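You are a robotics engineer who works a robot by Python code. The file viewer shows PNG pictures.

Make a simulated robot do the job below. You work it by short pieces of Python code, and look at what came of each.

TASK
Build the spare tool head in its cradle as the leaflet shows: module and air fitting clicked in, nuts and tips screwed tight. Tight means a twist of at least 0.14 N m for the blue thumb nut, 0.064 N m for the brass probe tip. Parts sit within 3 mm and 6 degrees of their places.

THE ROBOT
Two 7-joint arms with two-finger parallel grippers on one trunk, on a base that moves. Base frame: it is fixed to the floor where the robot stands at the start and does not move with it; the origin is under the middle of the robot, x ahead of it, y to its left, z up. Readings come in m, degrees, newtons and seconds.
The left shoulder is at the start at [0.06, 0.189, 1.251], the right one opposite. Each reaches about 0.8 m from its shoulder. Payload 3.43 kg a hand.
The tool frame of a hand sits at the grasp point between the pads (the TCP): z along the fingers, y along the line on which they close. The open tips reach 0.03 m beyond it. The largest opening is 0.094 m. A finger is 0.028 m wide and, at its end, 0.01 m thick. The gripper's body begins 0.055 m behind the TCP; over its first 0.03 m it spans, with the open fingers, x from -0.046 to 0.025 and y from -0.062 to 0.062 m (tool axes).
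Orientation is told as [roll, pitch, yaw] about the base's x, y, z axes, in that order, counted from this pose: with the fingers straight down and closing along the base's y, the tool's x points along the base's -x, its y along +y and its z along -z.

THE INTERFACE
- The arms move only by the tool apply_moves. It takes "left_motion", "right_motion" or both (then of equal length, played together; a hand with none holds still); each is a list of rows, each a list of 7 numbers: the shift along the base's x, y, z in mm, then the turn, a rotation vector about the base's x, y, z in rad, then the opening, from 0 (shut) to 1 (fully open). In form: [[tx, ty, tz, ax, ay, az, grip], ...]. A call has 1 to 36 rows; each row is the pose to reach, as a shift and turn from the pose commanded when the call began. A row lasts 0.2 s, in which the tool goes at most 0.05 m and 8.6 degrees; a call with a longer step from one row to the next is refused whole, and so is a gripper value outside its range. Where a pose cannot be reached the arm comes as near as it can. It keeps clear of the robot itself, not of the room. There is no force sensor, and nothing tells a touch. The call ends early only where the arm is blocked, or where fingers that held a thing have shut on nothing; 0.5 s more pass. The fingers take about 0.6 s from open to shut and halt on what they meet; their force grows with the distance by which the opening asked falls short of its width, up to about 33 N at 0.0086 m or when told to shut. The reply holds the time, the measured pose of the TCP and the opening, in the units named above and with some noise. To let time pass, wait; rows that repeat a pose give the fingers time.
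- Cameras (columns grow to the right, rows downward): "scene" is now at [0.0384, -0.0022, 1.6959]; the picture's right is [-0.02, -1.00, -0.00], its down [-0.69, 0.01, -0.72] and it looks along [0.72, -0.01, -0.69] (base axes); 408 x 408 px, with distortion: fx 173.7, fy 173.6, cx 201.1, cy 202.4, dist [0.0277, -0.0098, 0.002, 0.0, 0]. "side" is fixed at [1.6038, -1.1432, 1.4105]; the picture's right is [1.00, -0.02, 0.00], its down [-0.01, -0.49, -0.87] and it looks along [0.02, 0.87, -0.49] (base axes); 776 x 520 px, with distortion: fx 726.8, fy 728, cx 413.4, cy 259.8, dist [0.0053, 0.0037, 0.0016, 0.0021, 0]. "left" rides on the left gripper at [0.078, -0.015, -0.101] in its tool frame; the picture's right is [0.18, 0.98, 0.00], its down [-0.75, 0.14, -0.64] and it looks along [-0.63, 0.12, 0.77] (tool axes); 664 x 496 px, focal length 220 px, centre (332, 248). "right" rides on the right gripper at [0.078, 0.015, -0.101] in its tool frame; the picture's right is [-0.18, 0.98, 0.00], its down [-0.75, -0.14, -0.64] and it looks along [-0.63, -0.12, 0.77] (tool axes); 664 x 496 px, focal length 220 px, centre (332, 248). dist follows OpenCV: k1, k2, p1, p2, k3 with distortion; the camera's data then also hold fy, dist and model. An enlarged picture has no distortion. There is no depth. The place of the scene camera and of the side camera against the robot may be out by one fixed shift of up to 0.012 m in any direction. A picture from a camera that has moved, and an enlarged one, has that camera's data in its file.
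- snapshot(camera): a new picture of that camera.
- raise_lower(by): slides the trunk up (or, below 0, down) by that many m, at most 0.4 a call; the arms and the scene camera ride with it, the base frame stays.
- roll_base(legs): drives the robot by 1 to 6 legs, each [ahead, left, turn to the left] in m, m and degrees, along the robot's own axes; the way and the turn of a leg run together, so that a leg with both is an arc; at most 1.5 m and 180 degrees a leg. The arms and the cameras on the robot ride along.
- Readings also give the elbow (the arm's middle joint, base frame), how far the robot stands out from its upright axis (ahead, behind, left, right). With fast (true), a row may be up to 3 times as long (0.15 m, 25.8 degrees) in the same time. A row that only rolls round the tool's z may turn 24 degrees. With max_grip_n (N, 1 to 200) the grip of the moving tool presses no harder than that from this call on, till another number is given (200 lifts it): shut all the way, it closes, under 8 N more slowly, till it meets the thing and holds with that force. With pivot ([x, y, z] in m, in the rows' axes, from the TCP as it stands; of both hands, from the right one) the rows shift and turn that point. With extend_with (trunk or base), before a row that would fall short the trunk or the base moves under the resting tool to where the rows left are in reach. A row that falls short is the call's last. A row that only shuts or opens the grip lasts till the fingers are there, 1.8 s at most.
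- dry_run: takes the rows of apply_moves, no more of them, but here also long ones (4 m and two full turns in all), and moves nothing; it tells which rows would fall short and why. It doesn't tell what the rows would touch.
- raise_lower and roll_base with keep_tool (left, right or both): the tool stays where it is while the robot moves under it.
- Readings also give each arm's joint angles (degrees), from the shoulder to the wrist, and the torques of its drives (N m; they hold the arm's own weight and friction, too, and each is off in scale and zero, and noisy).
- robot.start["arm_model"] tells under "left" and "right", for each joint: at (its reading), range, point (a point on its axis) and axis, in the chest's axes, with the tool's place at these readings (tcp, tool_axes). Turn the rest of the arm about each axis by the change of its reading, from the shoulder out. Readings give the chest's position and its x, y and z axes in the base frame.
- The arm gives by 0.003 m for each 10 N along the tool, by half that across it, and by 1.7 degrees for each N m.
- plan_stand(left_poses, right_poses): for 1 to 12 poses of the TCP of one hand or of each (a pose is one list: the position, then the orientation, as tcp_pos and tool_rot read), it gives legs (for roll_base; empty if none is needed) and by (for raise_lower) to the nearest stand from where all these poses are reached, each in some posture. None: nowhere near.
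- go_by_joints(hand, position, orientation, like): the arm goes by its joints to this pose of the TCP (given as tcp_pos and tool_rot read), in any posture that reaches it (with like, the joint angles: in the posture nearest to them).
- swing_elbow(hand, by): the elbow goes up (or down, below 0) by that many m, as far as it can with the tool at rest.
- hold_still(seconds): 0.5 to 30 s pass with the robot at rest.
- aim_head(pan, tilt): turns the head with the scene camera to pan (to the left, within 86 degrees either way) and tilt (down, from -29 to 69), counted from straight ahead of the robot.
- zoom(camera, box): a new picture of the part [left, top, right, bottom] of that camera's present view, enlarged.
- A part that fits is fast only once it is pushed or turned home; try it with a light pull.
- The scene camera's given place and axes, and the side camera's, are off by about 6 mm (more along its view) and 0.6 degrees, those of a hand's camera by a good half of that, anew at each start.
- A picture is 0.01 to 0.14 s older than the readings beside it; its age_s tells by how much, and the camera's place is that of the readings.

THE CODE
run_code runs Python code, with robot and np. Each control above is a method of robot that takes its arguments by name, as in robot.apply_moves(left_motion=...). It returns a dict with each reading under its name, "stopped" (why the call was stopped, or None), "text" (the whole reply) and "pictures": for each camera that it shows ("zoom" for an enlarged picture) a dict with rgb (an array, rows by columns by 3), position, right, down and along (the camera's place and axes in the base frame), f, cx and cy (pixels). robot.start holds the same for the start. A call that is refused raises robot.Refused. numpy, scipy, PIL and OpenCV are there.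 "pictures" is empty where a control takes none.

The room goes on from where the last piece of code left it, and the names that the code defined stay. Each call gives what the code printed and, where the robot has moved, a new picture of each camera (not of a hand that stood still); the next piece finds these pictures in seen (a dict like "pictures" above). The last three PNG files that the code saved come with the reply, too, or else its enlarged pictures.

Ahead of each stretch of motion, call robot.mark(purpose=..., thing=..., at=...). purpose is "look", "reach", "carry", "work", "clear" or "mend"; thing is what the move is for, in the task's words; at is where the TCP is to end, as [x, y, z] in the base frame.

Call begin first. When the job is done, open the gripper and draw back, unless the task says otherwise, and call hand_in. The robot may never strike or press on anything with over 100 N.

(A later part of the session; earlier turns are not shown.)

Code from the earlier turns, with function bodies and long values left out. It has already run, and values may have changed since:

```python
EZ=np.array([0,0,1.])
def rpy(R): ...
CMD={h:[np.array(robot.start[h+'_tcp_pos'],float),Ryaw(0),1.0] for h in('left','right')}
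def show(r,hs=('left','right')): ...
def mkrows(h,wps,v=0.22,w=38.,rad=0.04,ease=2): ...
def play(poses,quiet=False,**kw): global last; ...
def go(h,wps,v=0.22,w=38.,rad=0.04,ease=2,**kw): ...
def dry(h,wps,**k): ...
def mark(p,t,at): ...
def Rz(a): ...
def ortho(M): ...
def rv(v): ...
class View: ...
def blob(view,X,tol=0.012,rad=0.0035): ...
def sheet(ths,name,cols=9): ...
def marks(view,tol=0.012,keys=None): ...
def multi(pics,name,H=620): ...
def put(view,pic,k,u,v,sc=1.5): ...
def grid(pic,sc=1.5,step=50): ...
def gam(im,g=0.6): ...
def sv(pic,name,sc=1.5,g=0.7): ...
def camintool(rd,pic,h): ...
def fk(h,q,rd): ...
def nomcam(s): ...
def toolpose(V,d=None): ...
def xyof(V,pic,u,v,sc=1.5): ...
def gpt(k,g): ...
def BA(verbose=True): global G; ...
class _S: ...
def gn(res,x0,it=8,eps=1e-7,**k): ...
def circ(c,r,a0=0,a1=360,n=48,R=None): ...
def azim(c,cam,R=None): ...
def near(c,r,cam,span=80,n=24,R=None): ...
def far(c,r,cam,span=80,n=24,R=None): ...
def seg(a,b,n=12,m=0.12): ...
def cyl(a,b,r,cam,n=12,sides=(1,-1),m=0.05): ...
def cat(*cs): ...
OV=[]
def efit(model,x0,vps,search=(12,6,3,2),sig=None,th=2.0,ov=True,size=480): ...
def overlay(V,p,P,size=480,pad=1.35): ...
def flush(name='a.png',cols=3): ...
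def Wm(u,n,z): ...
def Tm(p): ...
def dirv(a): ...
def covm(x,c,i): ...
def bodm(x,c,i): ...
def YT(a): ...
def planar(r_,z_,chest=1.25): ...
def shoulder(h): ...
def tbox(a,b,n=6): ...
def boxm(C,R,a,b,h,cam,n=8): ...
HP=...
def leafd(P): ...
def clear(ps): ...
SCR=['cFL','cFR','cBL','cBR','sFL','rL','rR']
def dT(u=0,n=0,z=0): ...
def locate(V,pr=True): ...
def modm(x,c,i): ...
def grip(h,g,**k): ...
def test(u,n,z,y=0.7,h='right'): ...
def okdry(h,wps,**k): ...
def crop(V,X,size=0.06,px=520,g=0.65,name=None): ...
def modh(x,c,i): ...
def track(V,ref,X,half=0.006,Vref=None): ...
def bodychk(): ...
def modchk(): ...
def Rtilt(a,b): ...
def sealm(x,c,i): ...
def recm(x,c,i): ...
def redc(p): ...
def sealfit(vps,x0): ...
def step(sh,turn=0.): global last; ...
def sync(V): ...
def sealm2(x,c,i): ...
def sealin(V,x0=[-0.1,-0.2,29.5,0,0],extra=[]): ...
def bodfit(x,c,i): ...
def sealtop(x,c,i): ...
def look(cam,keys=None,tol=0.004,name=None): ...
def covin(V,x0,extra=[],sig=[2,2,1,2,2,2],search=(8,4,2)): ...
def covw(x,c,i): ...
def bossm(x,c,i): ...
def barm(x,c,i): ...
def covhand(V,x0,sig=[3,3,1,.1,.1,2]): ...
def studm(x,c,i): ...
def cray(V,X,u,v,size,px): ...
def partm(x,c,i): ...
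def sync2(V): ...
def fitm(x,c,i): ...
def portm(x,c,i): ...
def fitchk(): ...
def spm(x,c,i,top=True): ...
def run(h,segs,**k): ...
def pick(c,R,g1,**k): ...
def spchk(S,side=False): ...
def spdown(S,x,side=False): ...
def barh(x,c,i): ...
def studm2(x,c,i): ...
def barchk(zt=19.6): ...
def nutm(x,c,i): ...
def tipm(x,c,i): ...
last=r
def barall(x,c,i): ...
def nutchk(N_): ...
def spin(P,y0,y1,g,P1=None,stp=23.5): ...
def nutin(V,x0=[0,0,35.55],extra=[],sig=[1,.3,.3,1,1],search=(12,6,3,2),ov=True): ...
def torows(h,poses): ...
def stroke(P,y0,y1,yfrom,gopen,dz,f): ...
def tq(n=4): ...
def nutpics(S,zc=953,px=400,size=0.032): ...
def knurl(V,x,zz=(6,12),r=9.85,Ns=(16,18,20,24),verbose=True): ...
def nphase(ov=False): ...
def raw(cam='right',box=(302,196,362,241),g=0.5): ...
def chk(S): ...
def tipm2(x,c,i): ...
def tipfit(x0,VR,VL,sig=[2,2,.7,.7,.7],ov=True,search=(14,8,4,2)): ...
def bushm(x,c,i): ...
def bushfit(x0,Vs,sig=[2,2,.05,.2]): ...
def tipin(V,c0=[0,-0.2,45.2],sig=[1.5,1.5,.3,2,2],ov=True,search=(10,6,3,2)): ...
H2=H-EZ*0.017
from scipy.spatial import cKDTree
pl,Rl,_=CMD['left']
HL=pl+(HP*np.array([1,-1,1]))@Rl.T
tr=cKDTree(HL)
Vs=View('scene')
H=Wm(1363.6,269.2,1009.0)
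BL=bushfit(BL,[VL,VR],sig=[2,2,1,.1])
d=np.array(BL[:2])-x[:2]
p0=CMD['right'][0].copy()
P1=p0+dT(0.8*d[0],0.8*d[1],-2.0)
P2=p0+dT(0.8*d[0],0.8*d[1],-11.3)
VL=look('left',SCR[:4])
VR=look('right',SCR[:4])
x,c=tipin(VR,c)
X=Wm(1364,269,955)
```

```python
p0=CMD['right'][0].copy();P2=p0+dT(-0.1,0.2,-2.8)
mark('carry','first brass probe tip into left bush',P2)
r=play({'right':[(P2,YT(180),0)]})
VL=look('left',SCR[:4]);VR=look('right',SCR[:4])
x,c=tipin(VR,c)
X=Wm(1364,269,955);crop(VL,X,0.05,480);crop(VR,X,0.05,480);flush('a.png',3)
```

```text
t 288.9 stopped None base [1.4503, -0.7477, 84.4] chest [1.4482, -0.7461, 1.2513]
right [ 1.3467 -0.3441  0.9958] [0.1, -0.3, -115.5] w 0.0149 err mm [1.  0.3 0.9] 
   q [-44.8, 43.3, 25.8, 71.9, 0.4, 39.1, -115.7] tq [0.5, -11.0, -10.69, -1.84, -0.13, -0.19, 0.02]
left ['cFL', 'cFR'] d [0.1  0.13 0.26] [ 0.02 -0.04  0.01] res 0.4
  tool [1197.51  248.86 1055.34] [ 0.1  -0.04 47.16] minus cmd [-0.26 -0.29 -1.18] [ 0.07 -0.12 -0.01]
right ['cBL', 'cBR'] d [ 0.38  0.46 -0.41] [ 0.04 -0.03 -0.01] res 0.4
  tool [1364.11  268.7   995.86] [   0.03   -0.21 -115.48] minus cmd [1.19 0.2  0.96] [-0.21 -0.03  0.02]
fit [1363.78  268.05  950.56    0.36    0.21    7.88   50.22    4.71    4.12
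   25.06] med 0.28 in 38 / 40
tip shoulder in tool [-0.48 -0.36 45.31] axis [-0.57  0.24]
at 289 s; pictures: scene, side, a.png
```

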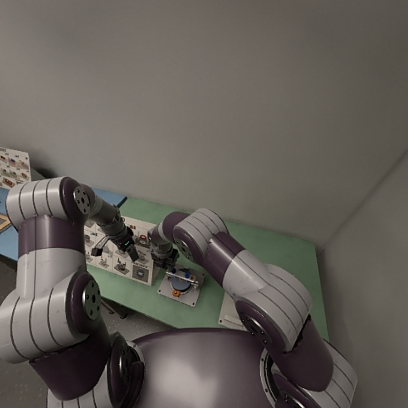

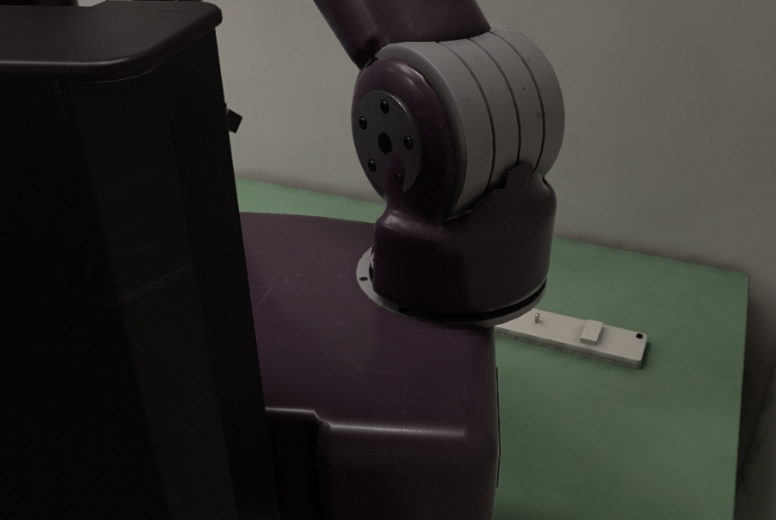

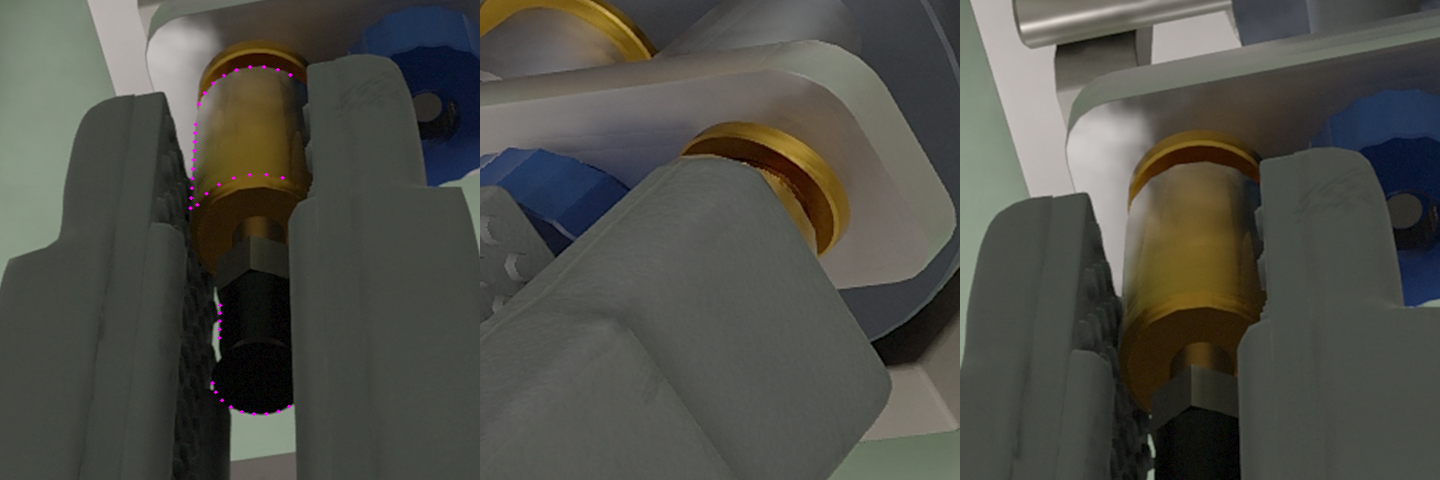

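```python
p0=CMD['right'][0].copy()
mark('work','screw brass probe tip into left bush',p0+dT(0.3,0.2,-0.8))
r=run('right',[spin(p0+dT(0,0,-0.2),180,-30,0.0,p0+dT(0.3,0.2,-0.8))])
def tipchk(B,c0):
    VL=look('left',SCR[:4]);VR=look('right',SCR[:4])
    x,c=tipin(VR,c0,sig=[1.5,1.5,.6,1,1])
    X=Wm(B[0],B[1],958);crop(VL,X,0.05,480);crop(VR,X,0.05,480);return x,c,VR,VL
x,c,VR,VL=tipchk(BL,c);flush('a.png',3)
```

```text
t 291.2 stopped None base [1.4503, -0.7477, 84.4] chest [1.4467, -0.7473, 1.2504]
right [ 1.3462 -0.3444  0.9957] [0.0, 0.0, 34.6] w 0.0149 err mm [ 0.1 -0.   1.6] 
   q [-44.9, 43.3, 25.9, 71.8, -0.1, 38.9, 94.7] tq [3.31, -10.45, -9.83, -1.47, -0.72, -0.05, 0.04]
left ['cFL', 'cFR'] d [ 0.23  0.08 -0.14] [0.01 0.01 0.03] res 0.6
  tool [1196.77  248.54 1056.1 ] [ 0.06 -0.02 47.18] minus cmd [-0.99 -0.61 -0.42] [ 0.03 -0.15  0.  ]
right ['cFL', 'cFR', 'cBL'] d [-0.08  0.38 -1.45] [ 0.    0.06 -0.01] res 1.2
  tool [1363.83  269.05  995.53] [ 0.11 -0.   34.74] minus cmd [0.61 0.35 1.43] [0.06 0.1  0.24]
fit [1364.13  269.16  950.66   -0.27    0.1     7.88   50.22    4.71    4.12
   25.06] med 0.26 in 37 / 40
tip shoulder in tool [-0.24 -0.3  44.87] axis [-0.29  0.15]
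at 291 s; pictures: scene, right, side, a.png
```

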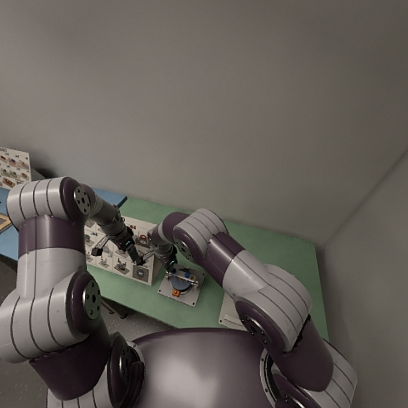

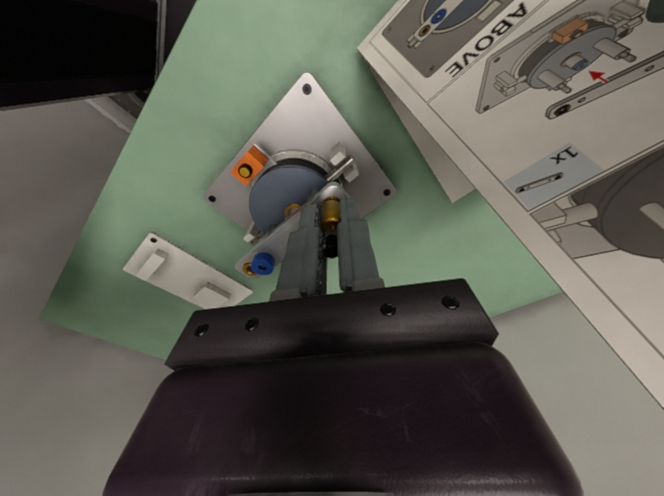

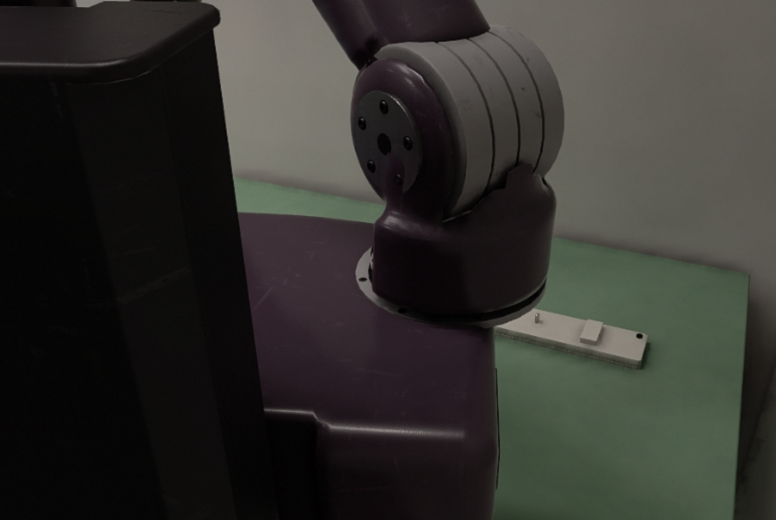

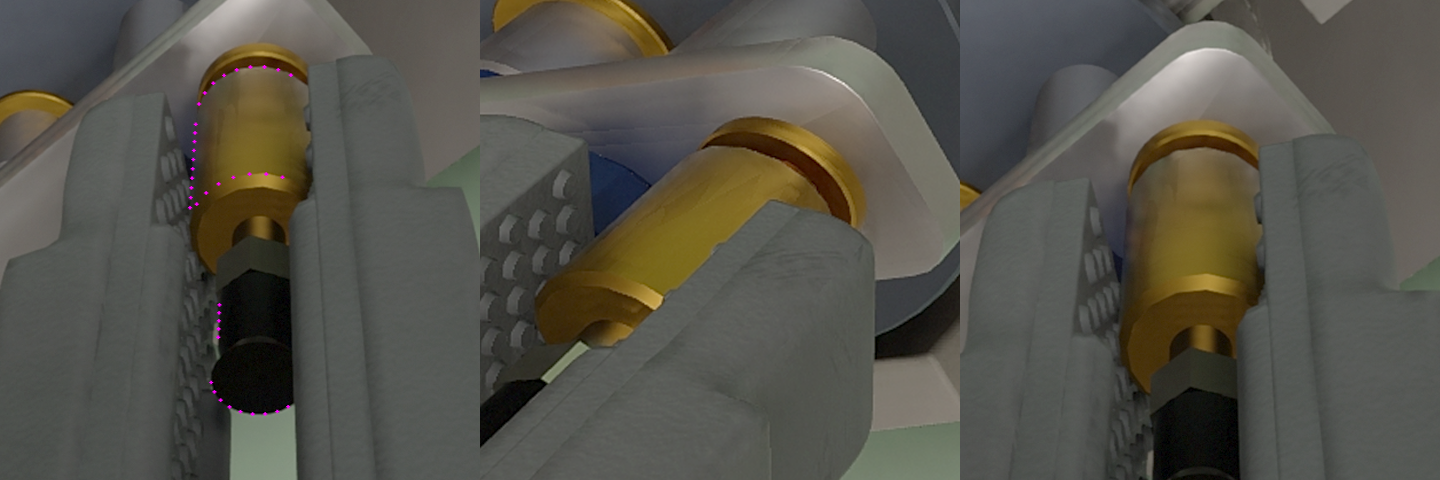

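```python
def gapm(x,c,i):
    C=Wm(*x[:3])
    return cat(near(C,7.85e-3,c,65,16),near(C+EZ*(2.7+0.4+x[3])/1e3,7.88e-3,c,45,14))
def gap(B,g0,VL,VR):
    X=Wm(B[0],B[1],950);out=[]
    for V in (VL,VR):
        out.append(efit(gapm,[B[0],B[1],944.9,g0],[(V,V.zoom(X,0.035))],sig=[2,2,.01,2],search=(12,6,3,2)))
    return out
OV.clear();gp=gap(BL,2.4,VL,VR);g_=gp[0][3]
mark('work','screw brass probe tip into left bush',CMD['right'][0])
for i in range(2):
    p0=CMD['right'][0].copy()
    r=stroke(p0+dT(0,0,1.3 if i==0 else 0),180,-30,-30,0.25,0.6,18)
    if r['stopped']:break
    VL=look('left',SCR[:4]);VR=look('right',SCR[:4]);x,c=tipin(VR,[0,-0.3,c[2]],sig=[1.5,1.5,1,.5,.5],ov=False)
    gp=gap(gp[0],g_-0.6,VL,VR)
    if not 0.3<g_-gp[0][3]<1.1:break
    g_=gp[0][3]
flush('a.png',2)
```

```text
fit [1363.57  269.17  944.9     3.24] med 0.22 in 29 / 30
fit [1363.97  269.16  944.9     0.43] med 0.06 in 28 / 30
t 296.7 stopped None base [1.4503, -0.7477, 84.4] chest [1.4464, -0.7468, 1.2503]
right [ 1.3463 -0.3453  0.9941] [-0.1, 0.0, 34.2] w 0.0148 err mm [ 0.2 -0.9 -0.7] 
   q [-45.0, 43.1, 26.3, 71.7, 0.0, 38.8, 95.0] tq [3.37, -12.13, -12.02, -2.1, -0.69, -0.06, 0.04]
left ['cFL', 'cFR'] d [ 0.25  0.08 -0.11] [0.01 0.   0.02] res 0.6
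  tool [1196.48  248.59 1055.93] [ 0.04 -0.02 47.18] minus cmd [-1.29 -0.56 -0.59] [ 0.03 -0.18  0.  ]
right ['cFL', 'cFR', 'cBL'] d [-0.61  0.03 -1.7 ] [-0.03  0.09  0.12] res 1.4
  tool [1363.76  268.8   994.52] [ 0.04 -0.02 34.26] minus cmd [ 0.54  0.1  -0.28] [ 0.03  0.02 -0.24]
fit [1363.2   268.18  950.65   -0.89    0.81    7.88   50.22    4.71    4.12
   25.06] med 0.22 in 34 / 40
tip shoulder in tool [ 0.84  0.15 43.87] axis [-1.19 -0.21]
fit [1363.8   269.22  944.9     2.52] med 0.24 in 28 / 30
fit [1364.07  269.22  944.9     2.6 ] med 0.23 in 28 / 30
t 301.9 stopped None base [1.4503, -0.7477, 84.4] chest [1.4487, -0.7472, 1.2506]
right [ 1.3465 -0.3451  0.9938] [-0.2, -0.2, 34.6] w 0.0149 err mm [ 0.4 -0.7 -0.4] 
   q [-45.1, 43.3, 26.3, 71.3, -0.3, 39.1, 95.0] tq [0.85, -11.56, -10.39, -1.57, -0.13, -0.19, 0.02]
left ['cFL', 'cFR'] d [ 0.25  0.05 -0.13] [0.   0.01 0.02] res 0.6
  tool [1196.86  249.05 1055.98] [ 0.05  0.01 47.17] minus cmd [-0.9  -0.1  -0.54] [ 0.01 -0.15 -0.01]
right ['cFL', 'cFR', 'cBL'] d [-0.43 -0.1  -0.36] [-0.01  0.05 -0.02] res 0.4
  tool [1363.87  269.29  993.89] [-0.16 -0.08 34.58] minus cmd [ 0.64  0.6  -0.31] [-0.01 -0.17  0.08]
fit [1364.02  269.23  949.4     0.06   -0.06    7.88   50.22    4.71    4.12
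   25.06] med 0.17 in 36 / 40
tip shoulder in tool [ 0.04 -0.05 44.49] axis [ 0.   -0.13]
fit [1366.25  270.67  944.9    -1.35] med 0.1 in 28 / 30
fit [1364.    269.25  944.9     1.8 ] med 0.23 in 28 / 30
at 302 s; pictures: scene, side, a.png
```

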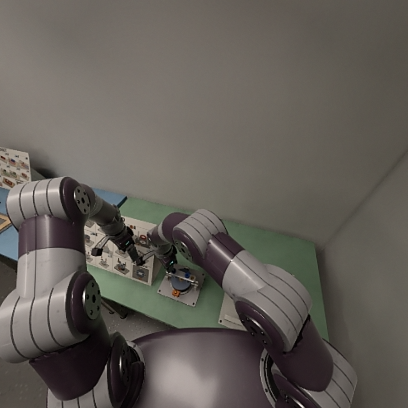

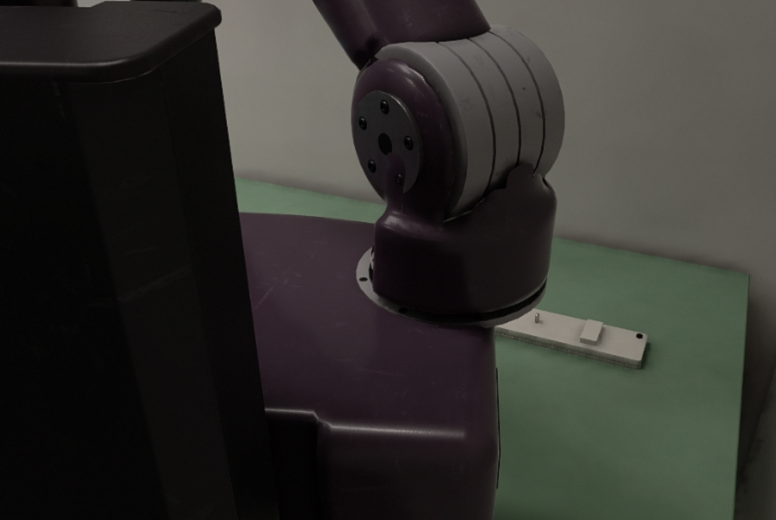

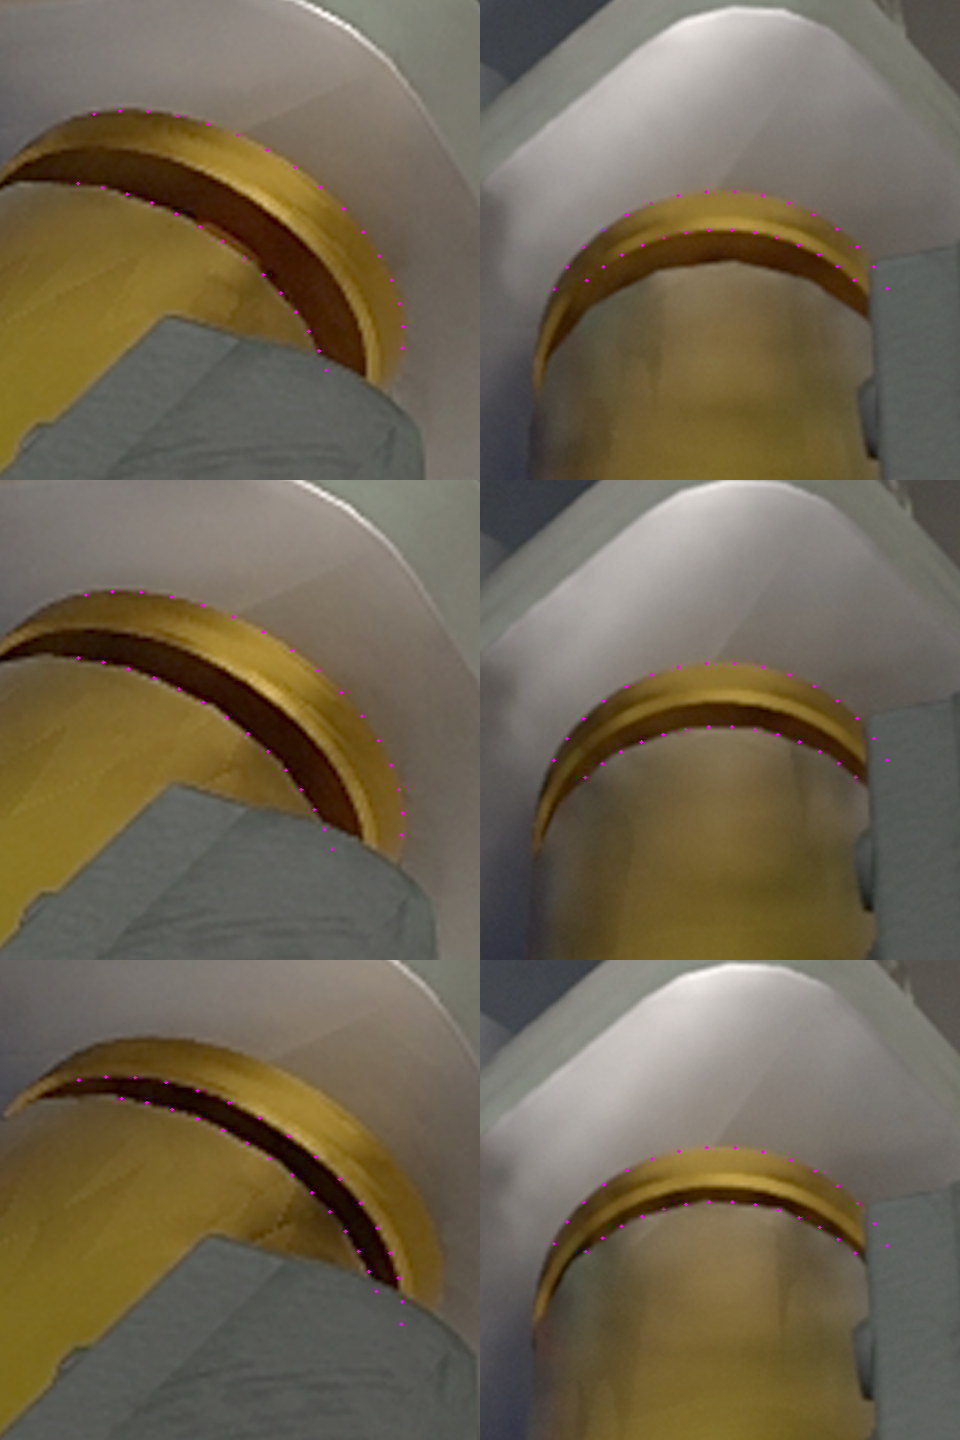

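```python
OV.clear()
def tippics(B):
    raw(box=(277,186,385,267));VL=look('left',SCR[:4]);VR=look('right',SCR[:4]);crop(VL,Wm(B[0],B[1],972),0.06,480);crop(VR,Wm(B[0],B[1],950),0.03,480);return VL,VR
tippics(BL)
mark('work','tighten brass probe tip in left bush',CMD['right'][0]+dT(0,0,-0.6))
p0=CMD['right'][0].copy()
r=stroke(p0+dT(0,0,0.1),180,-30,-30,0.25,0.7,26)
VL,VR=tippics(BL);x,c=tipin(VR,[0,-0.3,c[2]],sig=[1.5,1.5,1,.5,.5],ov=False)
flush('a.png',3)
```

```text
left ['cFL', 'cFR'] d [ 0.24  0.05 -0.13] [0.   0.01 0.02] res 0.6
  tool [1196.86  249.05 1055.98] [ 0.05  0.01 47.17] minus cmd [-0.9  -0.1  -0.54] [ 0.01 -0.15 -0.01]
right ['cFL', 'cFR', 'cBL'] d [-0.43 -0.1  -0.36] [-0.01  0.05 -0.02] res 0.4
  tool [1363.87  269.29  993.88] [-0.16 -0.08 34.58] minus cmd [ 0.65  0.6  -0.32] [-0.01 -0.17  0.08]
t 307.4 stopped None base [1.4503, -0.7477, 84.4] chest [1.447, -0.7475, 1.2507]
right [ 1.3461 -0.3448  0.9939] [-0.1, 0.0, 34.4] w 0.0146 err mm [-0.  -0.4  0.3] 
   q [-44.9, 43.4, 26.5, 71.2, 0.1, 39.0, 94.8] tq [3.01, -11.21, -10.96, -1.9, -0.95, -0.08, 0.0]
left ['cFL', 'cFR'] d [ 0.16  0.08 -0.14] [0.01 0.01 0.02] res 0.5
  tool [1196.58  248.59 1056.  ] [ 0.06 -0.02 47.18] minus cmd [-1.19 -0.56 -0.52] [ 0.03 -0.16  0.  ]
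right ['cFL', 'cFR', 'cBL'] d [ 0.3   0.32 -0.19] [ 0.01 -0.03  0.05] res 0.5
  tool [1363.66  268.89  992.75] [-0.15  0.   34.38] minus cmd [ 0.44  0.19 -0.85] [-0.08 -0.13 -0.12]
fit [1364.17  269.08  948.31   -0.12   -0.12    7.88   50.22    4.71    4.12
   25.06] med 0.28 in 33 / 40
tip shoulder in tool [-0.42 -0.22 44.44] axis [-0.04  0.01]
at 307 s; pictures: scene, side, a.png
```

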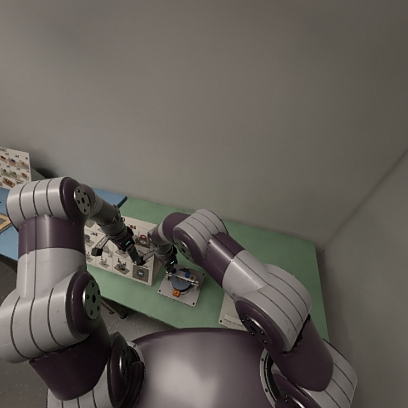

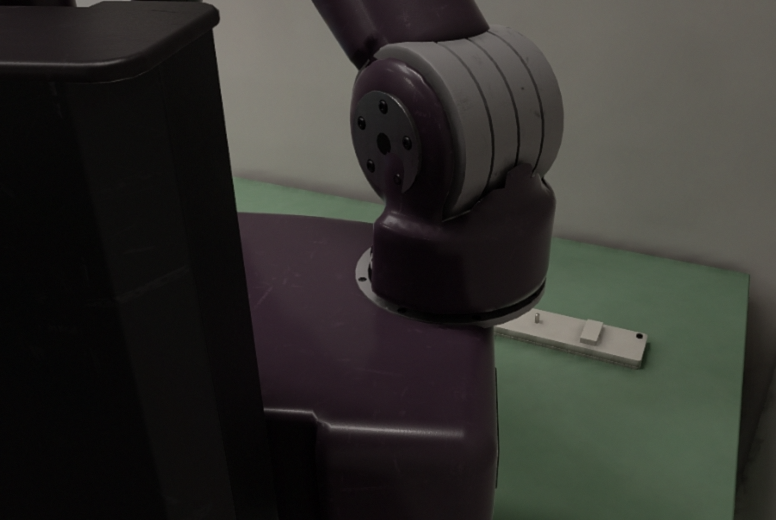

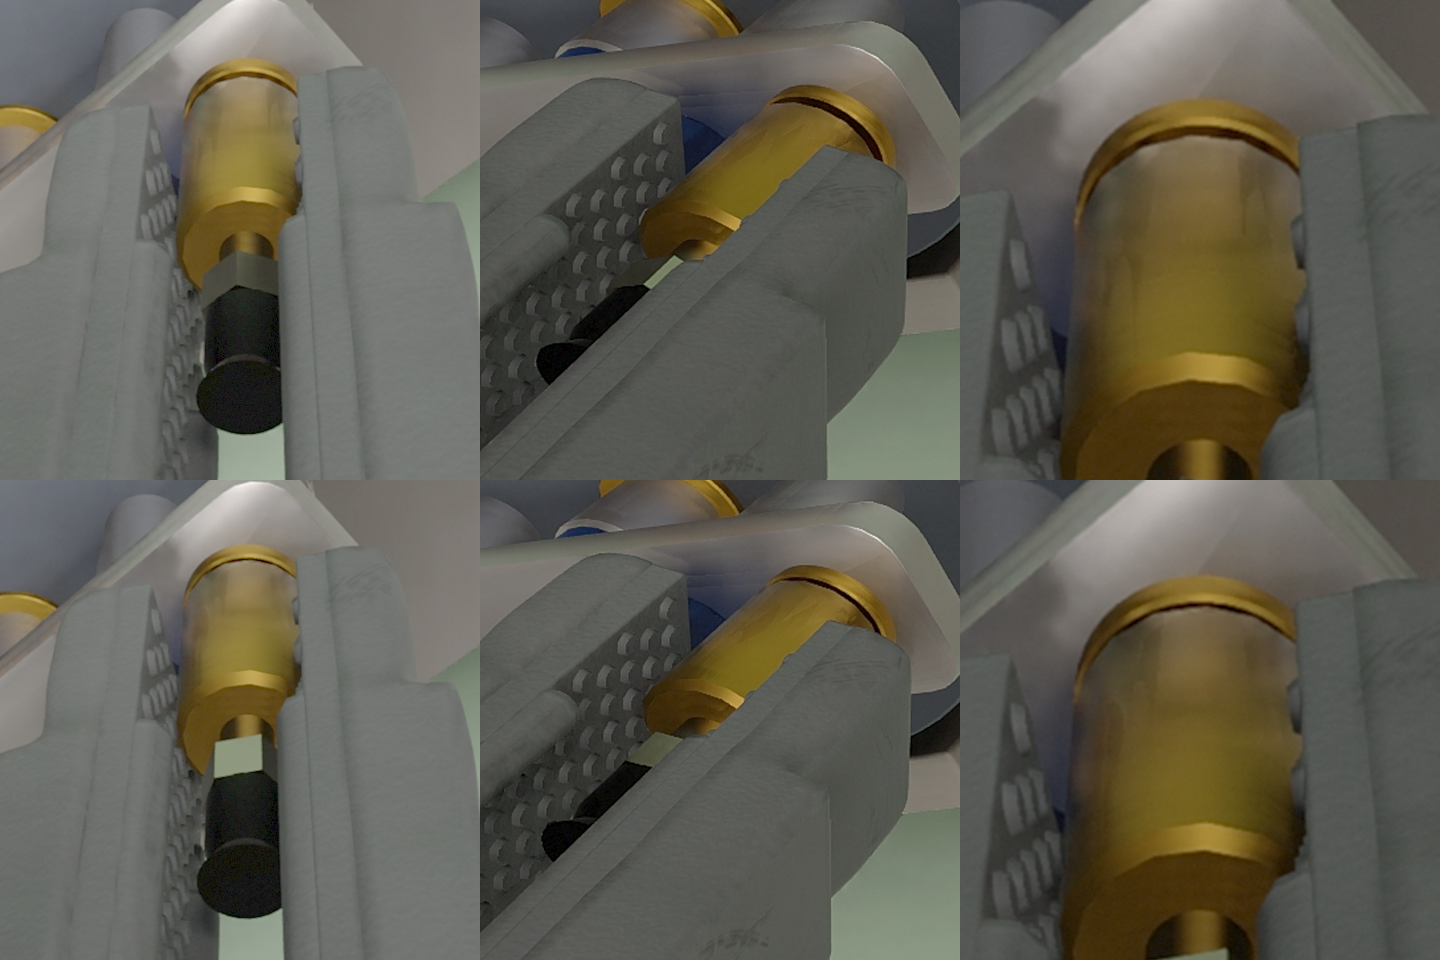

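```python
OV.clear()
mark('work','tighten brass probe tip in left bush',CMD['right'][0]+dT(0,0,-0.2))
p0=CMD['right'][0].copy()
r=stroke(p0+dT(0,0,0.4),180,-18,-30,0.25,0.6,26)
VL,VR=tippics(BL)
r=play({'right':spin(CMD['right'][0].copy(),-18,-30,0.0)})
VL,VR=tippics(BL);x,c=tipin(VR,[0,-0.3,c[2]],sig=[1.5,1.5,1,.5,.5],ov=False)
flush('a.png',3)
```

```text
t 312.9 stopped None base [1.4503, -0.7477, 84.4] chest [1.4472, -0.7475, 1.2506]
right [ 1.3465 -0.3445  0.9937] [-0.2, 0.1, 46.2] w 0.0147 err mm [ 0.4 -0.1  0.3] 
   q [-44.8, 43.4, 26.6, 71.1, 0.1, 39.0, 82.9] tq [3.42, -12.64, -11.86, -2.01, -0.93, -0.21, 0.03]
left ['cFL', 'cFR'] d [ 0.26  0.08 -0.12] [0.01 0.   0.02] res 0.6
  tool [1196.7   248.59 1056.03] [ 0.05 -0.02 47.18] minus cmd [-1.07 -0.56 -0.49] [ 0.03 -0.17 -0.  ]
right ['cFL', 'cFR', 'cBL', 'cBR'] d [ 0.24  1.08 -1.02] [0.05 0.03 0.05] res 0.9
  tool [1363.76  269.44  992.66] [-0.13  0.04 46.22] minus cmd [ 0.53  0.75 -0.74] [-0.08 -0.11 -0.28]
t 313.4 stopped None base [1.4503, -0.7477, 84.4] chest [1.4469, -0.7459, 1.2514]
right [ 1.3464 -0.3446  0.9937] [-0.1, -0.2, 34.5] w 0.0147 err mm [ 0.3 -0.2  0.3] 
   q [-45.0, 43.3, 26.7, 71.2, -0.2, 38.9, 95.1] tq [1.64, -11.83, -12.06, -2.3, -0.18, -0.14, 0.03]
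left ['cFL', 'cFR'] d [ 0.25  0.06 -0.13] [0.   0.   0.02] res 0.6
  tool [1196.88  249.05 1055.98] [ 0.05  0.   47.16] minus cmd [-0.89 -0.1  -0.54] [ 0.01 -0.16 -0.01]
right ['cFL', 'cFR', 'cBL'] d [-0.8   0.37  0.08] [0.03 0.06 0.11] res 0.7
  tool [1363.88  269.53  992.37] [-0.07 -0.12 34.48] minus cmd [ 0.65  0.84 -1.03] [ 0.07 -0.12 -0.02]
fit [1364.08  269.41  947.36   -0.06   -0.08    7.88   50.22    4.71    4.12
   25.06] med 0.27 in 36 / 40
tip shoulder in tool [ 0.1  -0.18 45.  ] axis [-0.13  0.02]
at 313 s; pictures: scene, side, a.png
```

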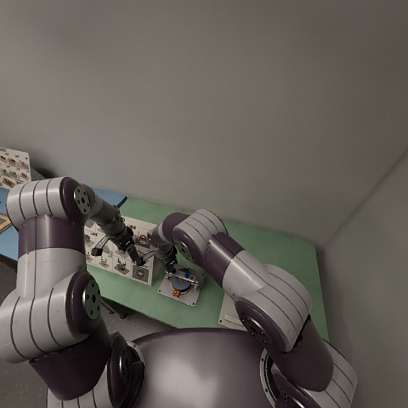

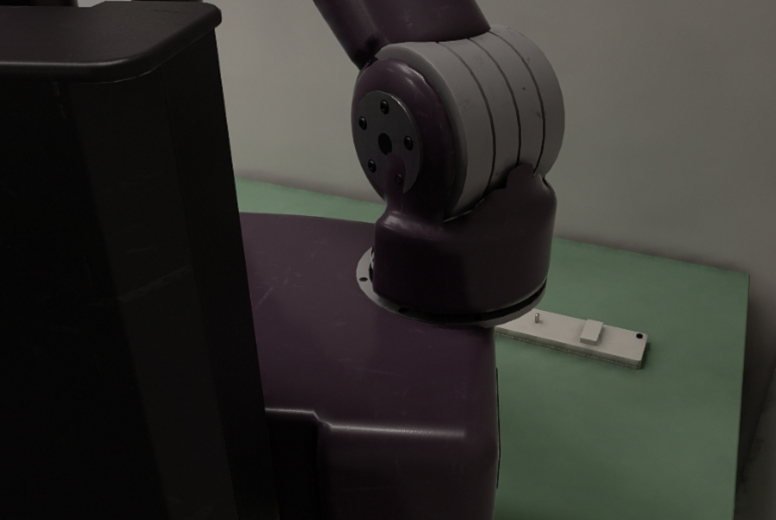

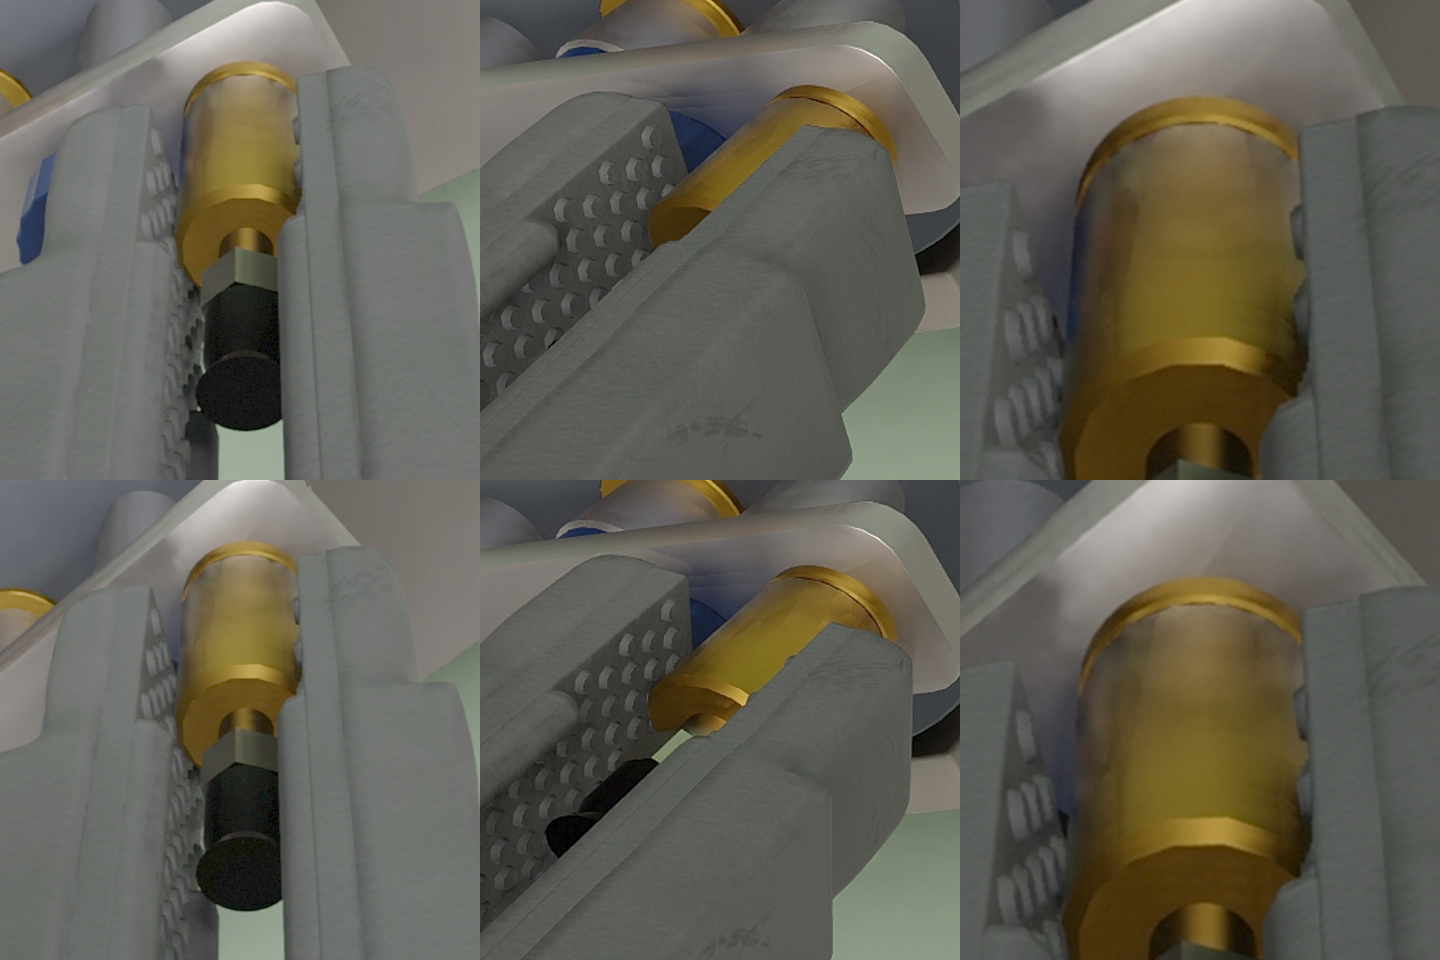

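```python
OV.clear()
mark('work','tighten brass probe tip in left bush',CMD['right'][0])
p0=CMD['right'][0].copy()
r=stroke(p0,90,-18,-30,0.25,0.2,26)
VL,VR=tippics(BL)
r=play({'right':spin(CMD['right'][0].copy(),-18,-30,0.0)})
VL,VR=tippics(BL);x,c=tipin(VR,[0,-0.3,c[2]],sig=[1.5,1.5,1,.5,.5],ov=False)
flush('a.png',3)
```

```text
t 317.7 stopped None base [1.4503, -0.7477, 84.4] chest [1.4469, -0.7457, 1.2514]
right [ 1.3462 -0.3437  0.9932] [-0.1, -0.4, 46.4] w 0.0146 err mm [0.1 0.7 0. ] 
   q [-45.1, 43.2, 26.8, 71.2, -0.6, 38.8, 83.5] tq [0.1, -11.85, -11.58, -1.84, 0.12, 0.18, 0.01]
left ['cFL', 'cFR'] d [ 0.19  0.09 -0.14] [0.01 0.01 0.02] res 0.6
  tool [1196.76  248.97 1055.97] [ 0.05  0.   47.17] minus cmd [-1.01 -0.18 -0.55] [ 0.01 -0.16 -0.01]
right ['cFL', 'cFR', 'cBL', 'cBR'] d [-0.61  0.39  0.3 ] [ 0.06  0.05 -0.05] res 0.9
  tool [1364.06  269.97  992.47] [-0.07 -0.26 46.36] minus cmd [ 0.83  1.28 -0.73] [ 0.22 -0.14 -0.14]
t 318.3 stopped None base [1.4503, -0.7477, 84.4] chest [1.4469, -0.7456, 1.2514]
right [ 1.3463 -0.3437  0.9932] [0.0, -0.2, 34.6] w 0.0147 err mm [0.2 0.7 0. ] 
   q [-45.0, 43.1, 26.9, 71.2, -0.3, 38.8, 94.9] tq [0.29, -12.46, -11.32, -1.79, 0.03, -0.16, 0.11]
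left ['cFL', 'cFR'] d [ 0.22  0.05 -0.14] [0.   0.01 0.02] res 0.6
  tool [1196.74  249.01 1055.97] [ 0.05  0.01 47.18] minus cmd [-1.03 -0.14 -0.56] [ 0.01 -0.16 -0.  ]
right ['cFL', 'cFR', 'cBL'] d [-0.04  0.44  0.08] [ 0.04 -0.    0.03] res 0.3
  tool [1364.07  269.7   992.49] [-0.01 -0.23 34.58] minus cmd [ 0.84  1.01 -0.71] [ 0.19 -0.12  0.08]
fit [1363.94  269.27  947.4     0.18   -0.11    7.88   50.22    4.71    4.12
   25.06] med 0.24 in 35 / 40
tip shoulder in tool [ 0.62 -0.09 45.09] axis [-0.02 -0.  ]
at 318 s; pictures: scene, side, a.png
```

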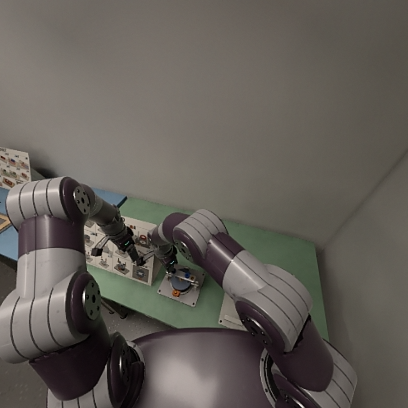

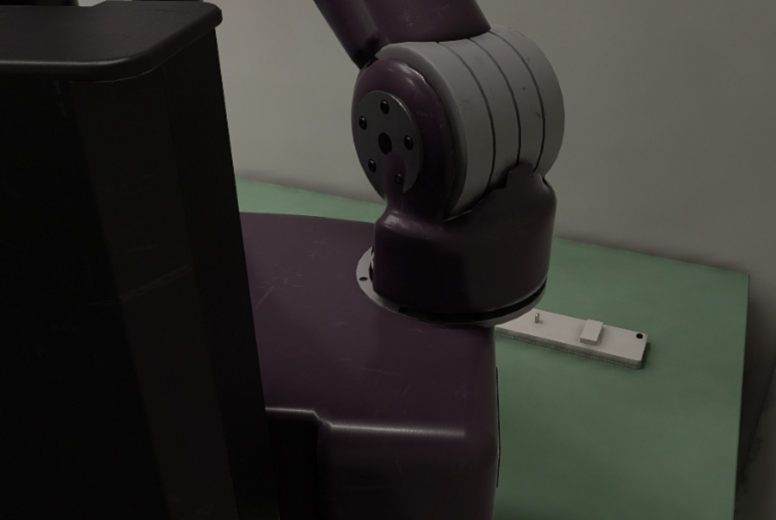

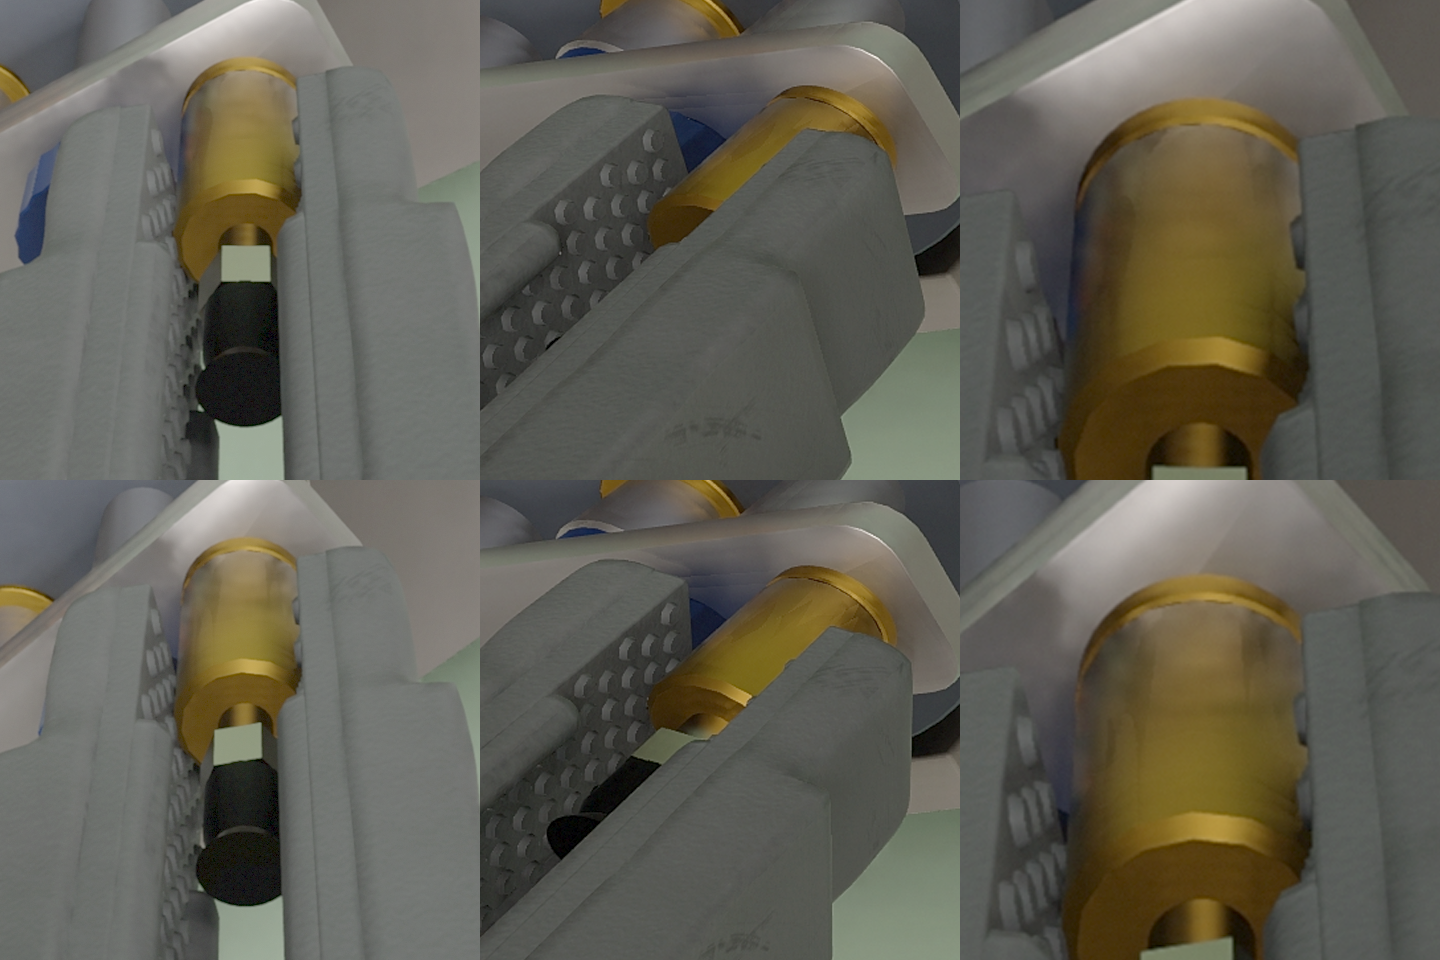

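```python
OV.clear();p0=CMD['right'][0].copy();G=Wm(1613.0,440.5,909.3)
keep=list(CMD['right']);CMD['right'][2]=0.33
wps=[(p0+dT(24,28,28),YT(-28),0.33),(G+dT(0,0,70),YT(87),0.33),(G,YT(90),0.33)]
ps=mkrows('right',wps,v=0.17,rad=0.025,ease=2);CMD['right']=keep
cl=clear(ps);ch=[int(tr.query(p+HP@R_.T)[0].min()*1e3) for p,R_,g in ps]
print(cl,ch,[np.round(Tm(p[0])) for p in ps[:8]])
d=robot.dry_run(right_motion=torows('right',ps))['text'];print(d)
if min(cl)>=12 and min(ch)>=20 and 'every row' in d:
    mark('clear','brass probe tip in left bush',p0);play({'right':[(p0,YT(-30),0.33)]},quiet=True)
    mark('reach','second brass probe tip',G);play({'right':ps})
    VR=look('right',SCR);VL=look('left',SCR[:4])
    x,c,R=tipfit([1613.4,441.4,862.2,0,0],VR,None,sig=[3,3,3,.3,.3],search=(20,12,6,3,2))
    crop(VL,Wm(1417,269,935),0.17,480);flush()
```

```text
[25, 36, 51, 64, 79, 94, 106, 115, 126, 139, 152, 167, 183, 201, 219, 239, 259, 277, 286, 288, 290] [33, 47, 66, 79, 95, 111, 128, 147, 167, 182, 193, 206, 220, 235, 252, 271, 290, 307, 318, 323, 327] [array([1369.,  275., 1000.]), array([1381.,  289., 1013.]), array([1397.,  302., 1019.]), array([1411.,  312., 1017.]), array([1425.,  321., 1014.]), array([1440.,  330., 1011.]), array([1454.,  339., 1009.]), array([1469.,  349., 1006.])]
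every row is in reach
t 323.7 stopped None base [1.4503, -0.7477, 84.4] chest [1.4486, -0.746, 1.2496]
right [ 1.647  -0.2992  0.9088] [-0.2, -0.1, 154.7] w 0.0306 err mm [ 1.5 -2.4 -0.5] 
   q [-5.2, 44.9, 36.3, 77.1, 0.1, 21.4, -65.3] tq [0.32, -11.62, -9.83, -0.84, -0.11, -0.05, 0.03]
right ['cFR', 'rL'] d [-1.52 -1.12 -0.26] [-0.02  0.06 -0.02] res 1.1
  tool [1613.83  439.64  908.25] [ -0.13  -0.05 154.69] minus cmd [ 0.83 -0.86 -1.05] [0.13 0.05 0.19]
left ['cFL', 'cFR'] d [0.13 0.31 0.18] [ 0.03 -0.03  0.02] res 0.2
  tool [1197.85  248.72 1056.32] [ 0.21 -0.06 47.2 ] minus cmd [ 0.08 -0.43 -0.2 ] [ 0.12 -0.02  0.02]
fit [1613.33  441.41  862.77    0.1     0.13    7.89   50.22    4.71    4.12
   25.06] med 0.27 in 58 / 64
tip shoulder in tool [-0.46 -1.67 45.48] axis [ 0.08 -0.02]
at 324 s; pictures: scene, right, side, a.png
```

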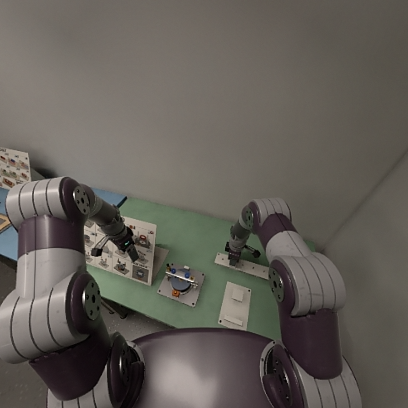

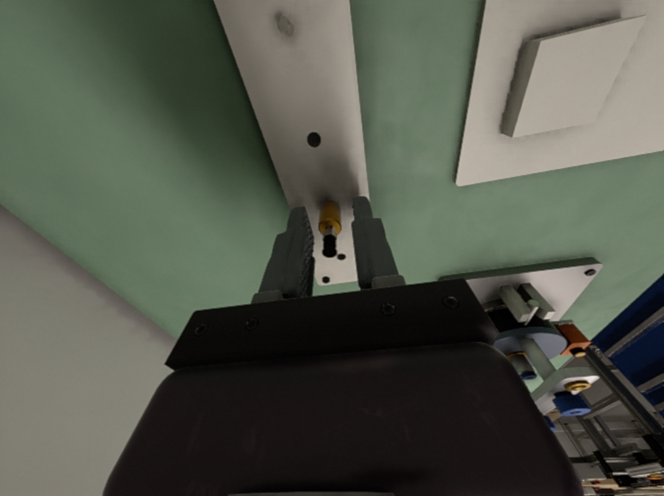

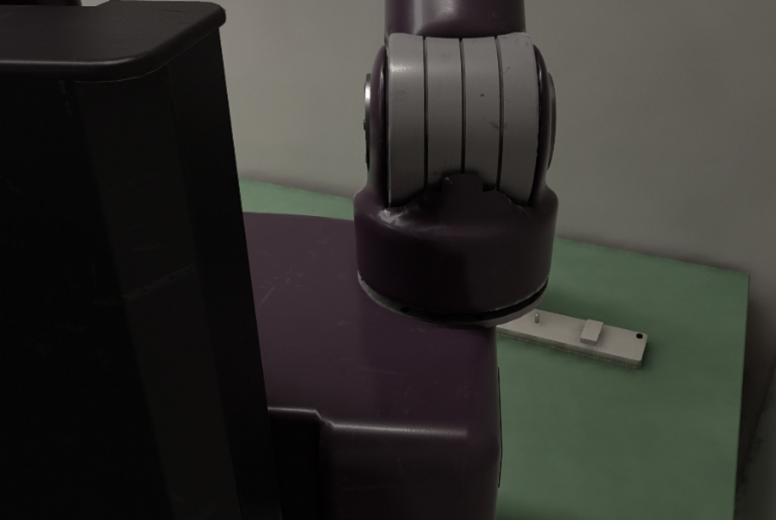

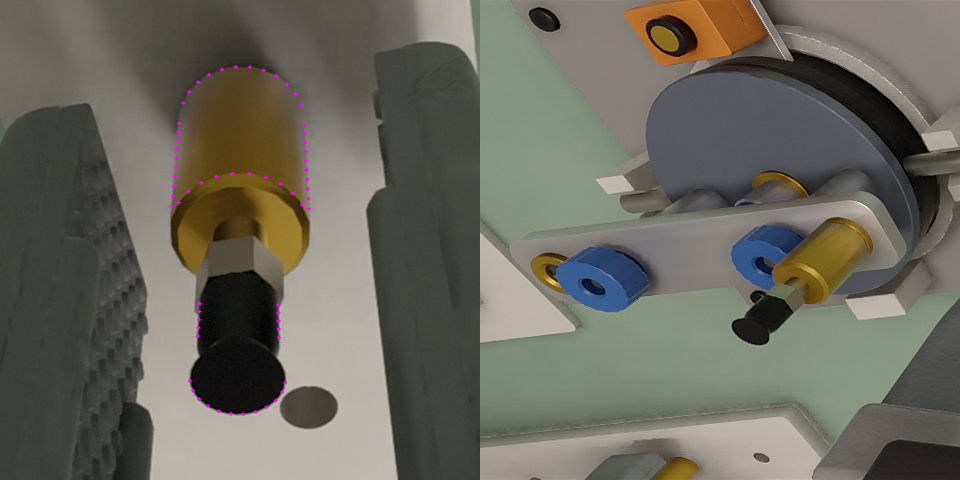

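```python
OV.clear()
n2=efit(nutm,[1446.9,269.9,944.6,0,0,4.05,14,9.97,3.32],[(VL,VL.zoom(Wm(1447,270,953),0.04))],sig=[2,2,.05,.5,.5,.01,.01,.01,.01],search=(20,12,6,3,2),ov=False)
p0=CMD['right'][0].copy();P1=p0+R@np.array([c[0]*0.8,(c[1]+0.2)*0.8,0])/1e3-EZ*0.0004
mark('reach','second brass probe tip',P1)
play({'right':[(P1,YT(90),0.24),(P1,YT(90),0.0)]},max_grip_n=18)
VR=look('right',SCR);x,c=tipin(VR)
if 0.014<last['right_grip_width']<0.016 and np.hypot(*c[:2])<1.6 and np.hypot(*x[3:5])<1.5:
    BRt=np.array([n2[0]+21.85,n2[1]+0.1,944.9]);H=Wm(BRt[0]-0.4,BRt[1],1006.0)
    mark('carry','second brass probe tip into right bush',H)
    r=run('right',[([(CMD['right'][0]+dT(0,0,78),YT(91),0),(H+dT(1,1,25),YT(208),0),(H,YT(210),0)],dict(v=0.17,rad=0.035,ease=2))])
    VL=look('left',SCR[:4]);VR=look('right',SCR[:4])
    x,c=tipin(VR,c)
    X=Wm(*BRt[:2],955);crop(VL,X,0.05,480);crop(VR,X,0.05,480);print(last["right joints allow a turn about the tool's z of"])
flush('a.png',2)
```

```text
fit [1447.21  269.93  944.6    -0.23   -0.23    4.05   14.      9.97    3.32] med 0.36 in 53 / 64
t 324.9 stopped None base [1.4503, -0.7477, 84.4] chest [1.4486, -0.7459, 1.2496]
right [ 1.6454 -0.296   0.9083] [0.1, 0.3, 154.7] w 0.0149 err mm [-0.3 -0.4 -0.6] 
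   q [-5.2, 45.4, 35.9, 76.5, -0.2, 22.3, -65.0] tq [0.42, -11.43, -10.35, -1.16, -0.07, 0.05, -0.01]
right ['cFR'] d [-0.83  0.49  0.39] [-0.    0.07 -0.09] res 0.8
  tool [1613.99  442.17  907.92] [  0.21   0.16 154.64] minus cmd [ 1.36  0.5  -0.98] [-0.21 -0.16  0.14]
fit [1614.04  442.3   862.64    0.03   -0.13    7.88   50.22    4.71    4.12
   25.06] med 0.22 in 40 / 40
tip shoulder in tool [-0.07 -0.29 45.28] axis [0.03 0.23]
t 329.7 stopped None base [1.4503, -0.7477, 84.4] chest [1.4485, -0.7479, 1.2499]
right [ 1.4426 -0.3888  1.0042] [0.1, -0.2, -85.3] w 0.0149 err mm [ 0.8 -0.2 -1.8] 
   q [-37.8, 25.5, 36.4, 92.0, 0.1, 26.3, -152.6] tq [0.77, -10.16, -10.39, -1.27, -0.12, 0.04, 0.03]
left ['cFL', 'cFR'] d [-0.31  0.28 -0.21] [0.02 0.05 0.01] res 0.3
  tool [1197.07  248.79 1055.77] [ 0.07  0.03 47.23] minus cmd [-0.7  -0.36 -0.75] [-0.01 -0.13  0.05]
right ['cBL', 'cBR'] d [-0.43  0.19 -0.53] [0.02 0.03 0.01] res 0.6
  tool [1470.13  270.22 1003.85] [  0.16  -0.09 -85.29] minus cmd [ 1.47  0.19 -2.15] [ 0.   -0.19  0.21]
fit [1470.08  269.91  958.56   -0.2    -0.01    7.88   50.22    4.71    4.12
   25.06] med 0.26 in 37 / 40
tip shoulder in tool [-0.17 -0.33 45.29] axis [0.09 0.26]
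[320.0, -20.0]
at 330 s; pictures: scene, right, side, a.png
```

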